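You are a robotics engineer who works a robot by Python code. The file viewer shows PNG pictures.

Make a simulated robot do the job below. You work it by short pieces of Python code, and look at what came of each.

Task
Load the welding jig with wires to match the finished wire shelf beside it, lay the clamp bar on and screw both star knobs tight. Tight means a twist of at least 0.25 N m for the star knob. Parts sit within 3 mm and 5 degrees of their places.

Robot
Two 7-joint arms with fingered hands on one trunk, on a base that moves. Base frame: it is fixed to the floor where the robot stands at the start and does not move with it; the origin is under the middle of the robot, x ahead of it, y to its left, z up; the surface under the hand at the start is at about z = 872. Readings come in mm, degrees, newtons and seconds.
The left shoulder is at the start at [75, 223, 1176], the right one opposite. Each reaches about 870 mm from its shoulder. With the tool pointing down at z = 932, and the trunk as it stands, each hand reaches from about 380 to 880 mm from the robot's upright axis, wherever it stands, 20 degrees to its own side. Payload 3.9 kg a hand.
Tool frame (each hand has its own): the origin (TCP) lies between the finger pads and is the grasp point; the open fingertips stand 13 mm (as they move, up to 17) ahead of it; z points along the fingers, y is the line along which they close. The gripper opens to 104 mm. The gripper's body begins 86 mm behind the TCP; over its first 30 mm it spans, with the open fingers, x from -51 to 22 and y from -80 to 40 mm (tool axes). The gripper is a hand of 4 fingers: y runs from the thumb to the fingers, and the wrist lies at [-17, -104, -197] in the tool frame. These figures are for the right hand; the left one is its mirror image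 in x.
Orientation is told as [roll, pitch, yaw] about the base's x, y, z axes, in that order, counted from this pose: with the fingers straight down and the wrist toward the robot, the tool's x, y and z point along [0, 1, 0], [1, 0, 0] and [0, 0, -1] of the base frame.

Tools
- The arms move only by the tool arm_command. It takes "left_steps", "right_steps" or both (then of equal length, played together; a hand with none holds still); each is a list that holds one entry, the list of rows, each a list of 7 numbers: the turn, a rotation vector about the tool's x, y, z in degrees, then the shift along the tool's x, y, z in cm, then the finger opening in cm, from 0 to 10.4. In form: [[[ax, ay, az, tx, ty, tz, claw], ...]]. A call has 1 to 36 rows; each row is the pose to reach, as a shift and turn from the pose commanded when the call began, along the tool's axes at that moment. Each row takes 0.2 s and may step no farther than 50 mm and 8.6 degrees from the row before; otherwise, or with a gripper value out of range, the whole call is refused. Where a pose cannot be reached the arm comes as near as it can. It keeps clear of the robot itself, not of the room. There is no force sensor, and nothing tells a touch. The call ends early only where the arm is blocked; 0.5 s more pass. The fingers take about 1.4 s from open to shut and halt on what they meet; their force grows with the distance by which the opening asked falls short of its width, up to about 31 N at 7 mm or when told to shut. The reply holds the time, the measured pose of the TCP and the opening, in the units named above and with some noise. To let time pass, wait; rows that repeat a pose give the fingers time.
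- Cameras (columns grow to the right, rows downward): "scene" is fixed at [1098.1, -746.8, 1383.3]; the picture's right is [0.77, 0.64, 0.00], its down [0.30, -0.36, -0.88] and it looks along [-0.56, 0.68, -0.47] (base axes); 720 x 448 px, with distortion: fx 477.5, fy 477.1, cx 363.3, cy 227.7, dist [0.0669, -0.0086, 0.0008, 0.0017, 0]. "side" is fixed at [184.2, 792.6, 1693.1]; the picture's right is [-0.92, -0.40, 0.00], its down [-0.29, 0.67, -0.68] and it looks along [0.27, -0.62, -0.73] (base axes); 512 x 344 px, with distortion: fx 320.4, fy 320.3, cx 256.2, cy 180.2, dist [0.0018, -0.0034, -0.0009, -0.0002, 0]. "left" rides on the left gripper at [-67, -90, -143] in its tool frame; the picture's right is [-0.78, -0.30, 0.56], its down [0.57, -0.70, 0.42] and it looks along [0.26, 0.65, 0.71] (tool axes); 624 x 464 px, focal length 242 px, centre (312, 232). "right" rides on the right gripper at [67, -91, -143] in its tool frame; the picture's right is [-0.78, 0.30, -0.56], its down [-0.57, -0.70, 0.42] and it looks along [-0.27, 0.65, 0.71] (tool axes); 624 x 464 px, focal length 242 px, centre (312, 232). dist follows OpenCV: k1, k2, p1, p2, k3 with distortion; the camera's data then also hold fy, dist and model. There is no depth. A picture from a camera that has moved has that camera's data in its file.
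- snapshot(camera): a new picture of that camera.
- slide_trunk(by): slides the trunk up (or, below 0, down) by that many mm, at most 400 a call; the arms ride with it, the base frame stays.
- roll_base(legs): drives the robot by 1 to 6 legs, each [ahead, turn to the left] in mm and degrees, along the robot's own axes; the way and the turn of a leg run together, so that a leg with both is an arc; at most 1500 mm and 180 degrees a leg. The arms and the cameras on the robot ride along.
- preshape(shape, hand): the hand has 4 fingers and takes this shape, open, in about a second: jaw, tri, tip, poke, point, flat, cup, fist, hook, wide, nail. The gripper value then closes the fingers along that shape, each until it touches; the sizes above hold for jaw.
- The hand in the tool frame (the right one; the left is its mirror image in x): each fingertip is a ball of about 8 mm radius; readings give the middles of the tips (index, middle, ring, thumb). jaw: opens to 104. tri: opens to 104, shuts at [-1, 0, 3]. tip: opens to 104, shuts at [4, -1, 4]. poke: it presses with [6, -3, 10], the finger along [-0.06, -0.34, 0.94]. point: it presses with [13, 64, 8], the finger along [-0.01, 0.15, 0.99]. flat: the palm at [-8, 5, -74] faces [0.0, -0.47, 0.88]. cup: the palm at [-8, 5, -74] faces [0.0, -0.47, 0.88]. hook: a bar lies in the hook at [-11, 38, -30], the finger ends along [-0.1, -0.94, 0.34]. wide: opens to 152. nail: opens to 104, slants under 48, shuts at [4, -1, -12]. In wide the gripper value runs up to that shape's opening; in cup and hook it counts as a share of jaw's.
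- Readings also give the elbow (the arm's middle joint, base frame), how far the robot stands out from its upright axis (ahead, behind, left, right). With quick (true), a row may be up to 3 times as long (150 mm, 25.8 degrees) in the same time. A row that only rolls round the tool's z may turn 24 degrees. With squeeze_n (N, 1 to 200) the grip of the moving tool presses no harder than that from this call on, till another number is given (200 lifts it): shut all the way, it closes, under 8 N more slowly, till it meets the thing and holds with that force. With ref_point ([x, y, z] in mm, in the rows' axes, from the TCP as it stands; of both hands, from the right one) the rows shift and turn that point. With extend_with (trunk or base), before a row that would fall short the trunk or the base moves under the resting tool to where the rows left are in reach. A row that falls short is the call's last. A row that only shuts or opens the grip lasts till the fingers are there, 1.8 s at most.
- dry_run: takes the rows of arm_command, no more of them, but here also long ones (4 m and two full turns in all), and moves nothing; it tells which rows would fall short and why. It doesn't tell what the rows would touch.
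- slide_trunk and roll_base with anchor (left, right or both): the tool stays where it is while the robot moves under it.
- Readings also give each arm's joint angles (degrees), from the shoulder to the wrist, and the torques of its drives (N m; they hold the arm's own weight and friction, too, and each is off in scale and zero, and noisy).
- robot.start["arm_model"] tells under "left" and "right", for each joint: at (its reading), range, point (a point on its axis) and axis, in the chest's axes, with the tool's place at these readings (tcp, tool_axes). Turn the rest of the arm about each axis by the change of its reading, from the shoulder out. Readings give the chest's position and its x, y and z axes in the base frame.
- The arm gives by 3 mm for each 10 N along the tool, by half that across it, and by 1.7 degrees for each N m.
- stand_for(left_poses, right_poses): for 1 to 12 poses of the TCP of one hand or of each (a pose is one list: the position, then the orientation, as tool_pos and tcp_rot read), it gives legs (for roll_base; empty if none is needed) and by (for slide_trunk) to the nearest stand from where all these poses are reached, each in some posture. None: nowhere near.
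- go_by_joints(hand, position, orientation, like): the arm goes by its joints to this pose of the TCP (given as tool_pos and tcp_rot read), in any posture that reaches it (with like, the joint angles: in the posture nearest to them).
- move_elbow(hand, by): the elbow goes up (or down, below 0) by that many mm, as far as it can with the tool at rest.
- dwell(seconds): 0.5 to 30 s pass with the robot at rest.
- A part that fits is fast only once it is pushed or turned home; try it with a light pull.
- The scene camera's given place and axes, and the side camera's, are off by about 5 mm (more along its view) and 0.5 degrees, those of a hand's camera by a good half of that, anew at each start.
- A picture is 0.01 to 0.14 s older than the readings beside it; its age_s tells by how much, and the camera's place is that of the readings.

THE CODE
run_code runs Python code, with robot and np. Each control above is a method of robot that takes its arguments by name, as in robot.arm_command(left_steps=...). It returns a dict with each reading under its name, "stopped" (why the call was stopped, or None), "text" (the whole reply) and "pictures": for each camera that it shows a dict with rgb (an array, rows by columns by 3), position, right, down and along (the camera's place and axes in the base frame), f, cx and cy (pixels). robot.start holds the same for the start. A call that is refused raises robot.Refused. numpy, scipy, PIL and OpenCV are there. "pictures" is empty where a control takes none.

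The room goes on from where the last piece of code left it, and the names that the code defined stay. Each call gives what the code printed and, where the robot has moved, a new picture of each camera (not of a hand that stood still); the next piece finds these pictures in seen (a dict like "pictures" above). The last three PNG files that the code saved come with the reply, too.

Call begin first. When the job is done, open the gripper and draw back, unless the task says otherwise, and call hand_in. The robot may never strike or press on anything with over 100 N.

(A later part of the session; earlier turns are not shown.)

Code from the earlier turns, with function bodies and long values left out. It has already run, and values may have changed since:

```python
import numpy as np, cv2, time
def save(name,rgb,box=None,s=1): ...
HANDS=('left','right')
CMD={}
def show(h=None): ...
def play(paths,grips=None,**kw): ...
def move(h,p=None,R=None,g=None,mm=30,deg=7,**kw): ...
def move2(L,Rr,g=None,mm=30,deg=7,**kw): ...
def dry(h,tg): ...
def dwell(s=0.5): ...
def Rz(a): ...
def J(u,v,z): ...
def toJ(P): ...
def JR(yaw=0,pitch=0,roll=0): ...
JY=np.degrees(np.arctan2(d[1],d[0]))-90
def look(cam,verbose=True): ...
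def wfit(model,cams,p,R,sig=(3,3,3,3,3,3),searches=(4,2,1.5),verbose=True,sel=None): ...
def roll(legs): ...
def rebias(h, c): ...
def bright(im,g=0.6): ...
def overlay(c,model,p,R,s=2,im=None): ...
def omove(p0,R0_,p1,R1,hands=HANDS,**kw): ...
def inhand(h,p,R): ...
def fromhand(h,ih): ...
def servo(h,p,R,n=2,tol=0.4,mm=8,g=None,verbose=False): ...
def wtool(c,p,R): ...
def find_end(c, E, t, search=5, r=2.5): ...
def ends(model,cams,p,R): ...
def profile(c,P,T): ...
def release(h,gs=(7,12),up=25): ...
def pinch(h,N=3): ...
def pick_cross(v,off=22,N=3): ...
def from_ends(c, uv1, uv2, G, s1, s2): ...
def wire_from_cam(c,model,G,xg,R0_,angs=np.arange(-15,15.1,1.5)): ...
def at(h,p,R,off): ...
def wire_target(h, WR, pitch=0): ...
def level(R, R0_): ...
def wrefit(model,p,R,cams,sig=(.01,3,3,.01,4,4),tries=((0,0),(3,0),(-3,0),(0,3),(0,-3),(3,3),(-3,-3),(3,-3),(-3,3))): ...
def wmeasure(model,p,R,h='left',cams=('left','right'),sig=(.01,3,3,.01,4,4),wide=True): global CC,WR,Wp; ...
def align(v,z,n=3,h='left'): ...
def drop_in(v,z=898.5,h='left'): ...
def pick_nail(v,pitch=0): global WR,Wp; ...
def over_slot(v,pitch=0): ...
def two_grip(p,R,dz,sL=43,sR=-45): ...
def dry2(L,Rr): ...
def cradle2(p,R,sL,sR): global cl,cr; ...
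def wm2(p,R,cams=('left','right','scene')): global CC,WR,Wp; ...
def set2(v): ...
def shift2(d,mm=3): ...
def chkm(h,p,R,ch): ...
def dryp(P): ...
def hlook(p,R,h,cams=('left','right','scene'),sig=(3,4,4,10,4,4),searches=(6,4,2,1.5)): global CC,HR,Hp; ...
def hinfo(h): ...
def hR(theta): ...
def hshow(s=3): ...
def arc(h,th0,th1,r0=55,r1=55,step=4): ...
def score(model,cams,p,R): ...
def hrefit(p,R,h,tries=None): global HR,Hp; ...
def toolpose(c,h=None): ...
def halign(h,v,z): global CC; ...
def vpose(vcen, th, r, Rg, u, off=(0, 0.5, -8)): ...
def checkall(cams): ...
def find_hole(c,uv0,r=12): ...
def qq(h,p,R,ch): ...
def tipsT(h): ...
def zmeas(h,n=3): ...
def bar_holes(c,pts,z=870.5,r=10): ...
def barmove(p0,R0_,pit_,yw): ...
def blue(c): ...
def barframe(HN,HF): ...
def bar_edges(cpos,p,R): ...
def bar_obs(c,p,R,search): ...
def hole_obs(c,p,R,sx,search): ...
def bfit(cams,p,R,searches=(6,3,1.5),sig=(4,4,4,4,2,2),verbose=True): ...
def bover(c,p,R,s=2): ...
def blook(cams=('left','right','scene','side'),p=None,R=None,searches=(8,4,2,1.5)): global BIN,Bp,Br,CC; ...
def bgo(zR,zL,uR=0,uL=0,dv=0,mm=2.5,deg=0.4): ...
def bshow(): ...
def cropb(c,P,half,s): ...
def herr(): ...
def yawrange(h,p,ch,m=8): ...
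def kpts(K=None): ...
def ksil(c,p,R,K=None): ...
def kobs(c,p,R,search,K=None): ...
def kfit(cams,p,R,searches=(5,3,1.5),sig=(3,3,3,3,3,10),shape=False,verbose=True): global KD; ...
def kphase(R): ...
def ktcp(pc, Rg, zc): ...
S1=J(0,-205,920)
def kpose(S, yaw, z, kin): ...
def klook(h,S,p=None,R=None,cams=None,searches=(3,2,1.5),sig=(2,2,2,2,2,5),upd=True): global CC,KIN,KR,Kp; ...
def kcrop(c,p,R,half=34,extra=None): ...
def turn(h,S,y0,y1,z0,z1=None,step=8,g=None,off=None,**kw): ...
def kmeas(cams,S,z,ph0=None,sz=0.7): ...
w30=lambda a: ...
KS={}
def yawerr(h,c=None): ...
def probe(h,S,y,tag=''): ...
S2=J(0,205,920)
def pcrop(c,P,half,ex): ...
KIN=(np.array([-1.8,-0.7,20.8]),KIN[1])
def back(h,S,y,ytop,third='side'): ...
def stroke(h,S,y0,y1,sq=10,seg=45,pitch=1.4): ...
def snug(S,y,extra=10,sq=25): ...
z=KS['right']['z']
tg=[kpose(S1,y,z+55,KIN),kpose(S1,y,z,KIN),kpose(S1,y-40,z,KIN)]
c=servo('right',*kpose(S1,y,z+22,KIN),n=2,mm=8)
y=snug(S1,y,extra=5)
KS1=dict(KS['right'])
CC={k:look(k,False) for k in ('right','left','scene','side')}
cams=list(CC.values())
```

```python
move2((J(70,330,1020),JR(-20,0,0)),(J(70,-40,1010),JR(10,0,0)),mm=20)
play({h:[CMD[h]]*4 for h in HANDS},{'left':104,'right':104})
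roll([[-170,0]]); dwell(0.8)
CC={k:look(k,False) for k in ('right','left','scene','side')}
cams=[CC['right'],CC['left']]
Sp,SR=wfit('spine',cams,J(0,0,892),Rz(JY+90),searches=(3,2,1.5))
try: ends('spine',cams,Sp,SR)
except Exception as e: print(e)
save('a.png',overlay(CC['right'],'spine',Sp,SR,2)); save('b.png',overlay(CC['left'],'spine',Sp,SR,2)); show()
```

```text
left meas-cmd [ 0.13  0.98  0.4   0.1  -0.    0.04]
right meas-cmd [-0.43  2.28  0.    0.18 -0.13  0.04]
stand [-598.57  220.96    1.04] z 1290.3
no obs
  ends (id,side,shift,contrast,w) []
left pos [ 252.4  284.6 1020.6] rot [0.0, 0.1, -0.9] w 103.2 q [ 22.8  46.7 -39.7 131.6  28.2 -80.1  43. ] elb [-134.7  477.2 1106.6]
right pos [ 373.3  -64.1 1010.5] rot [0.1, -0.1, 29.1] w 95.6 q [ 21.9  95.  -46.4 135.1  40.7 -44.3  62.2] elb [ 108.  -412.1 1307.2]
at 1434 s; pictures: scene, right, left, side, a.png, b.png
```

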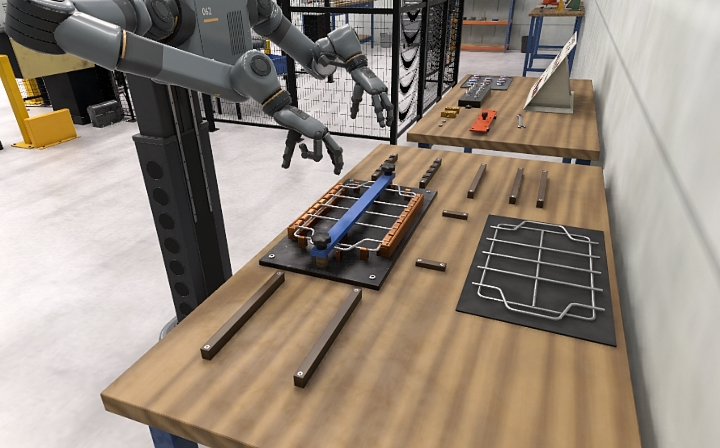

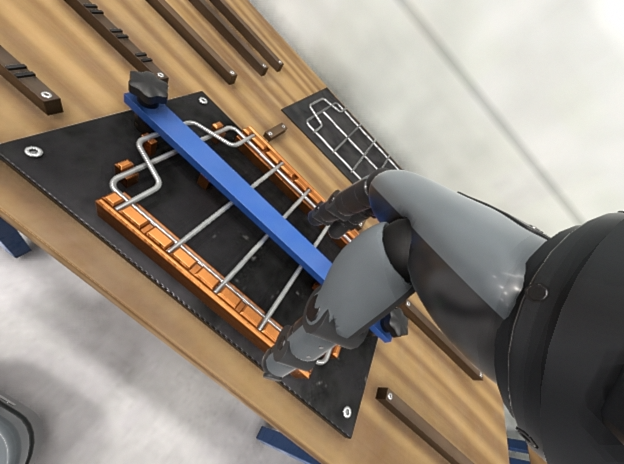

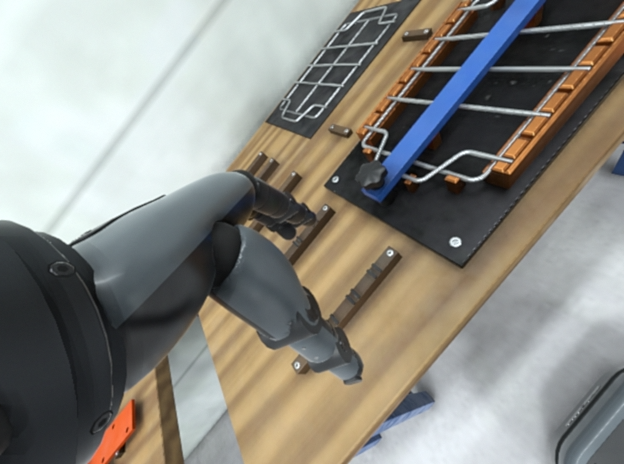

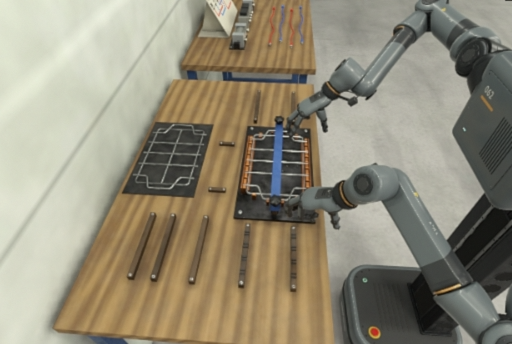

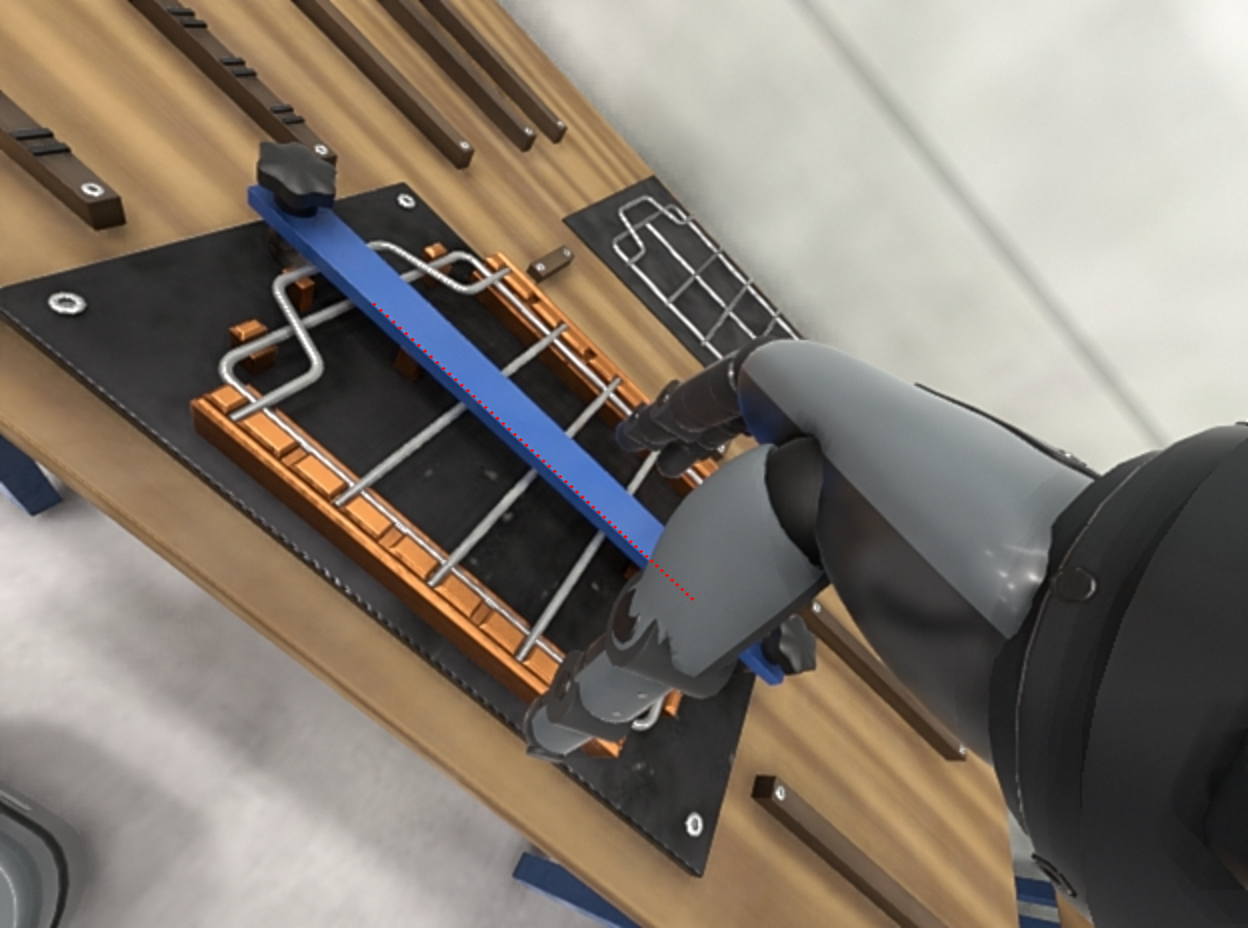

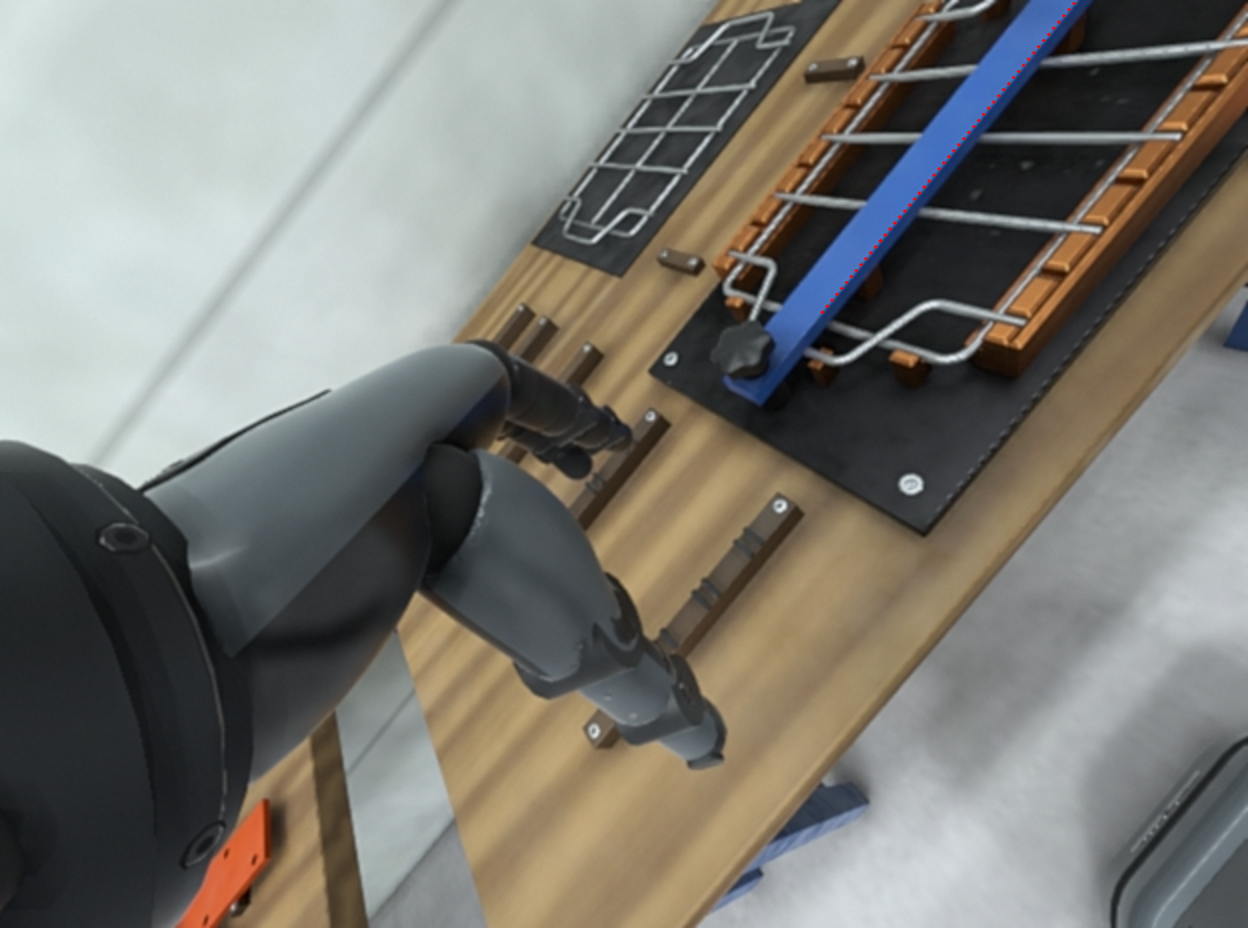

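```python
tg=[(J(-130,-60,1010),JR(5,-25,0)),(J(-170,-90,960),JR(0,-50,0))]
t=dry('right',tg); print(t)
if str(t).startswith('every'):
    play({'right':[CMD['right']]*4},{'right':10})
    for p_ in tg: move('right',*p_,mm=15,deg=5)
    dwell(0.8); c=look('right'); print(toJ(c['position']))
    Sp,SR=wfit('spine',[c],J(0,0,892),Rz(JY+90),searches=(2,1.5))
    save('a.png',cv2.resize(bright(c['rgb']),None,fx=2.5,fy=2.5,interpolation=cv2.INTER_CUBIC)); save('b.png',overlay(c,'spine',J(0,0,892),Rz(JY+90),2.5))
```

```text
every row is in reach
right fingertips at the last pose, as now bent (base frame): [[356.0, -107.0, 1002.0], [365.0, -128.0, 1003.0], [289.0, -175.0, 989.0], [286.0, -143.0, 913.0]]
img 743 right screws [] corr [0. 0. 0. 0. 0. 0.] true-cmd(J) [ 1.57  2.25 -0.6 ] [ 0.18  0.07 -0.05]
[-337.31  -23.02  979.94]
spine J [ -0.19  -0.   891.39] rot [ 0.    0.11 90.05] dx [-0.19 -0.   -0.61 -0.11  0.    0.05] sd [2.9  3.   0.84 0.8  3.   2.9 ] {743: (25, 0.09, 0.17)}
Traceback (most recent call last):
  File "code179", line 8, in <module>
    save('a.png',cv2.resize(bright(c['rgb']),None,fx=2.5,fy=2.5,interpolation=cv2.INTER_CUBIC)); save('b.png',overlay(c,'spine',J(0,0,892),Rz(JY+90),2.5))
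                                                                                                              ~~~~~~~^^^^^^^^^^^^^^^^^^^^^^^^^^^^^^^^^^^^
  File "code35", line 3, in overlay
    if im is None: im=np.array(Image.fromarray(c['rgb']).resize((c['rgb'].shape[1]*s,c['rgb'].shape[0]*s),Image.BICUBIC))
                               ~~~~~~~~~~~~~~~~~~~~~~~~~~~~~~~~^^^^^^^^^^^^^^^^^^^^^^^^^^^^^^^^^^^^^^^^^^^^^^^^^^^^^^^^^
TypeError: 'float' object cannot be interpreted as an integer
at 1443 s; pictures: scene, right, side, a.png
```

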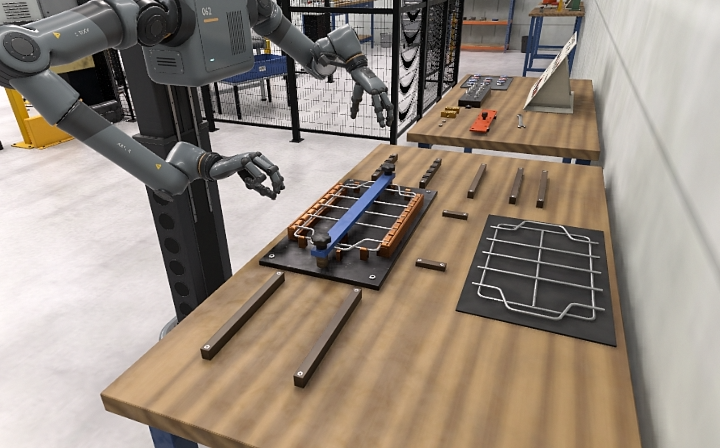

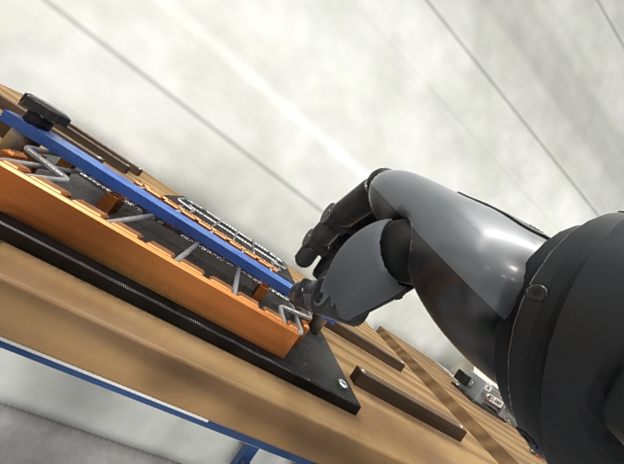

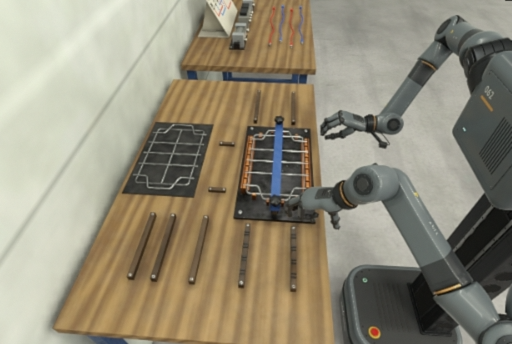

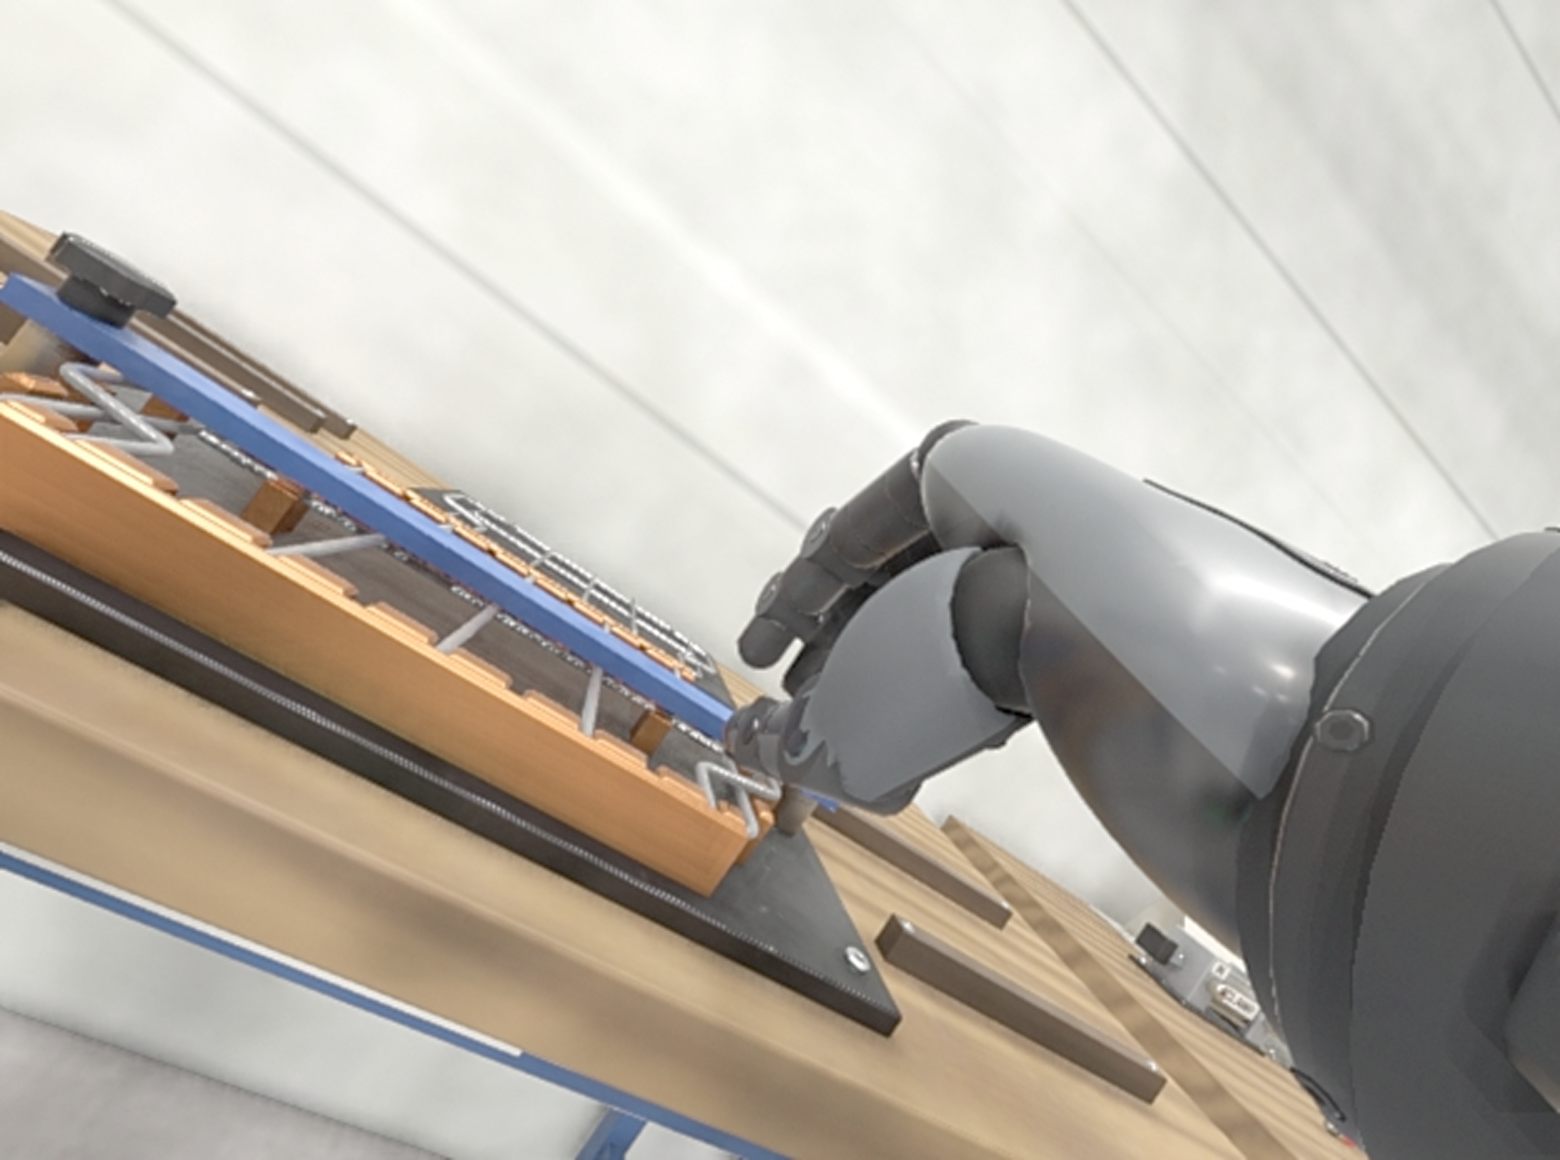

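```python
move2((J(-110,330,1070),JR(-20,0,0)),(J(-130,-60,1070),JR(5,-20,0)),mm=15,deg=5)
play({h:[CMD[h]]*6 for h in HANDS},{'left':104,'right':104}); dwell(2); show()
c=look('right',False); cs=look('scene',False); cl=look('left',False)
print(kmeas([cl,c],S2,911.2,44.0), kmeas([c,cs],S1,911.2,13.0))
```

```text
left pos [ 241.9  283.7 1068.6] rot [0.0, 0.1, -0.8] w 103.2 q [ 26.3  47.5 -35.  136.1  34.3 -87.1  43.7] elb [-121.9  485.1 1119.4]
right pos [ 350.1  -90.9 1072. ] rot [0.0, -20.0, 23.7] w 103.1 q [ -6.4 133.5 -32.7 138.9 -30.7 -29.8 149.6] elb [  67.9 -360.8 1474.6]
(np.float64(44.619981139930665), np.float64(911.3037986599296), np.float64(79.16728501425479)) (np.float64(11.215051546175747), np.float64(911.0153572068117), np.float64(52.32133405798217))
at 1450 s; pictures: scene, right, left, side
```

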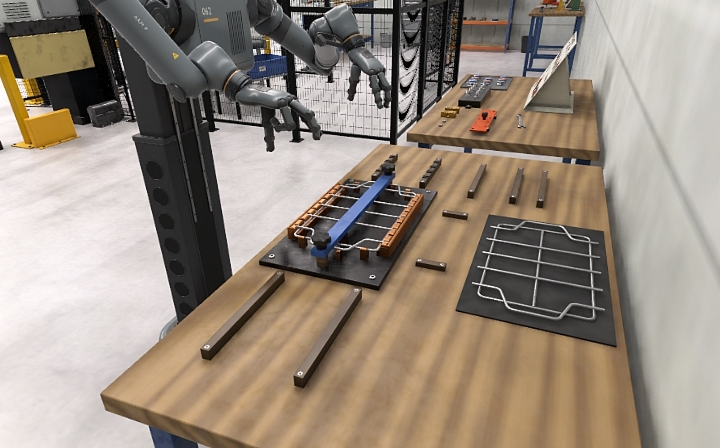

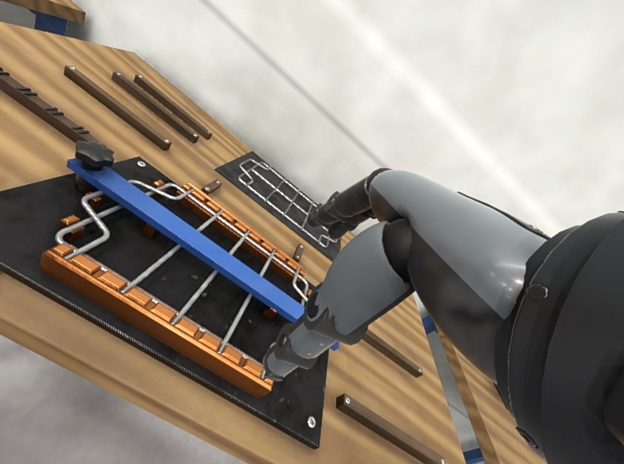

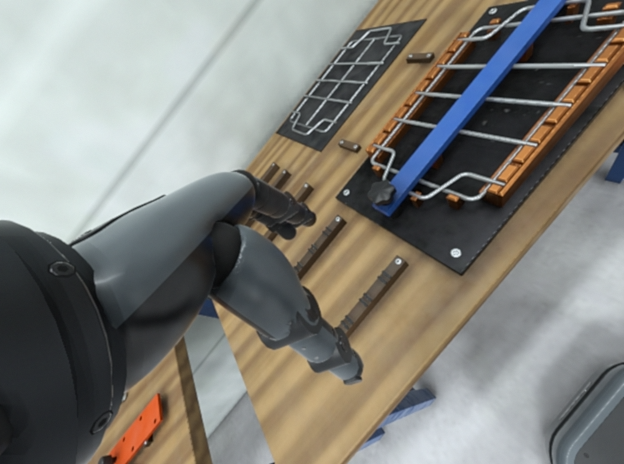

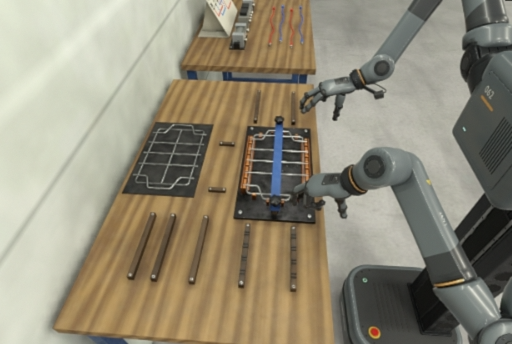

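Request:
hand_in()

```text
Handed in.
```

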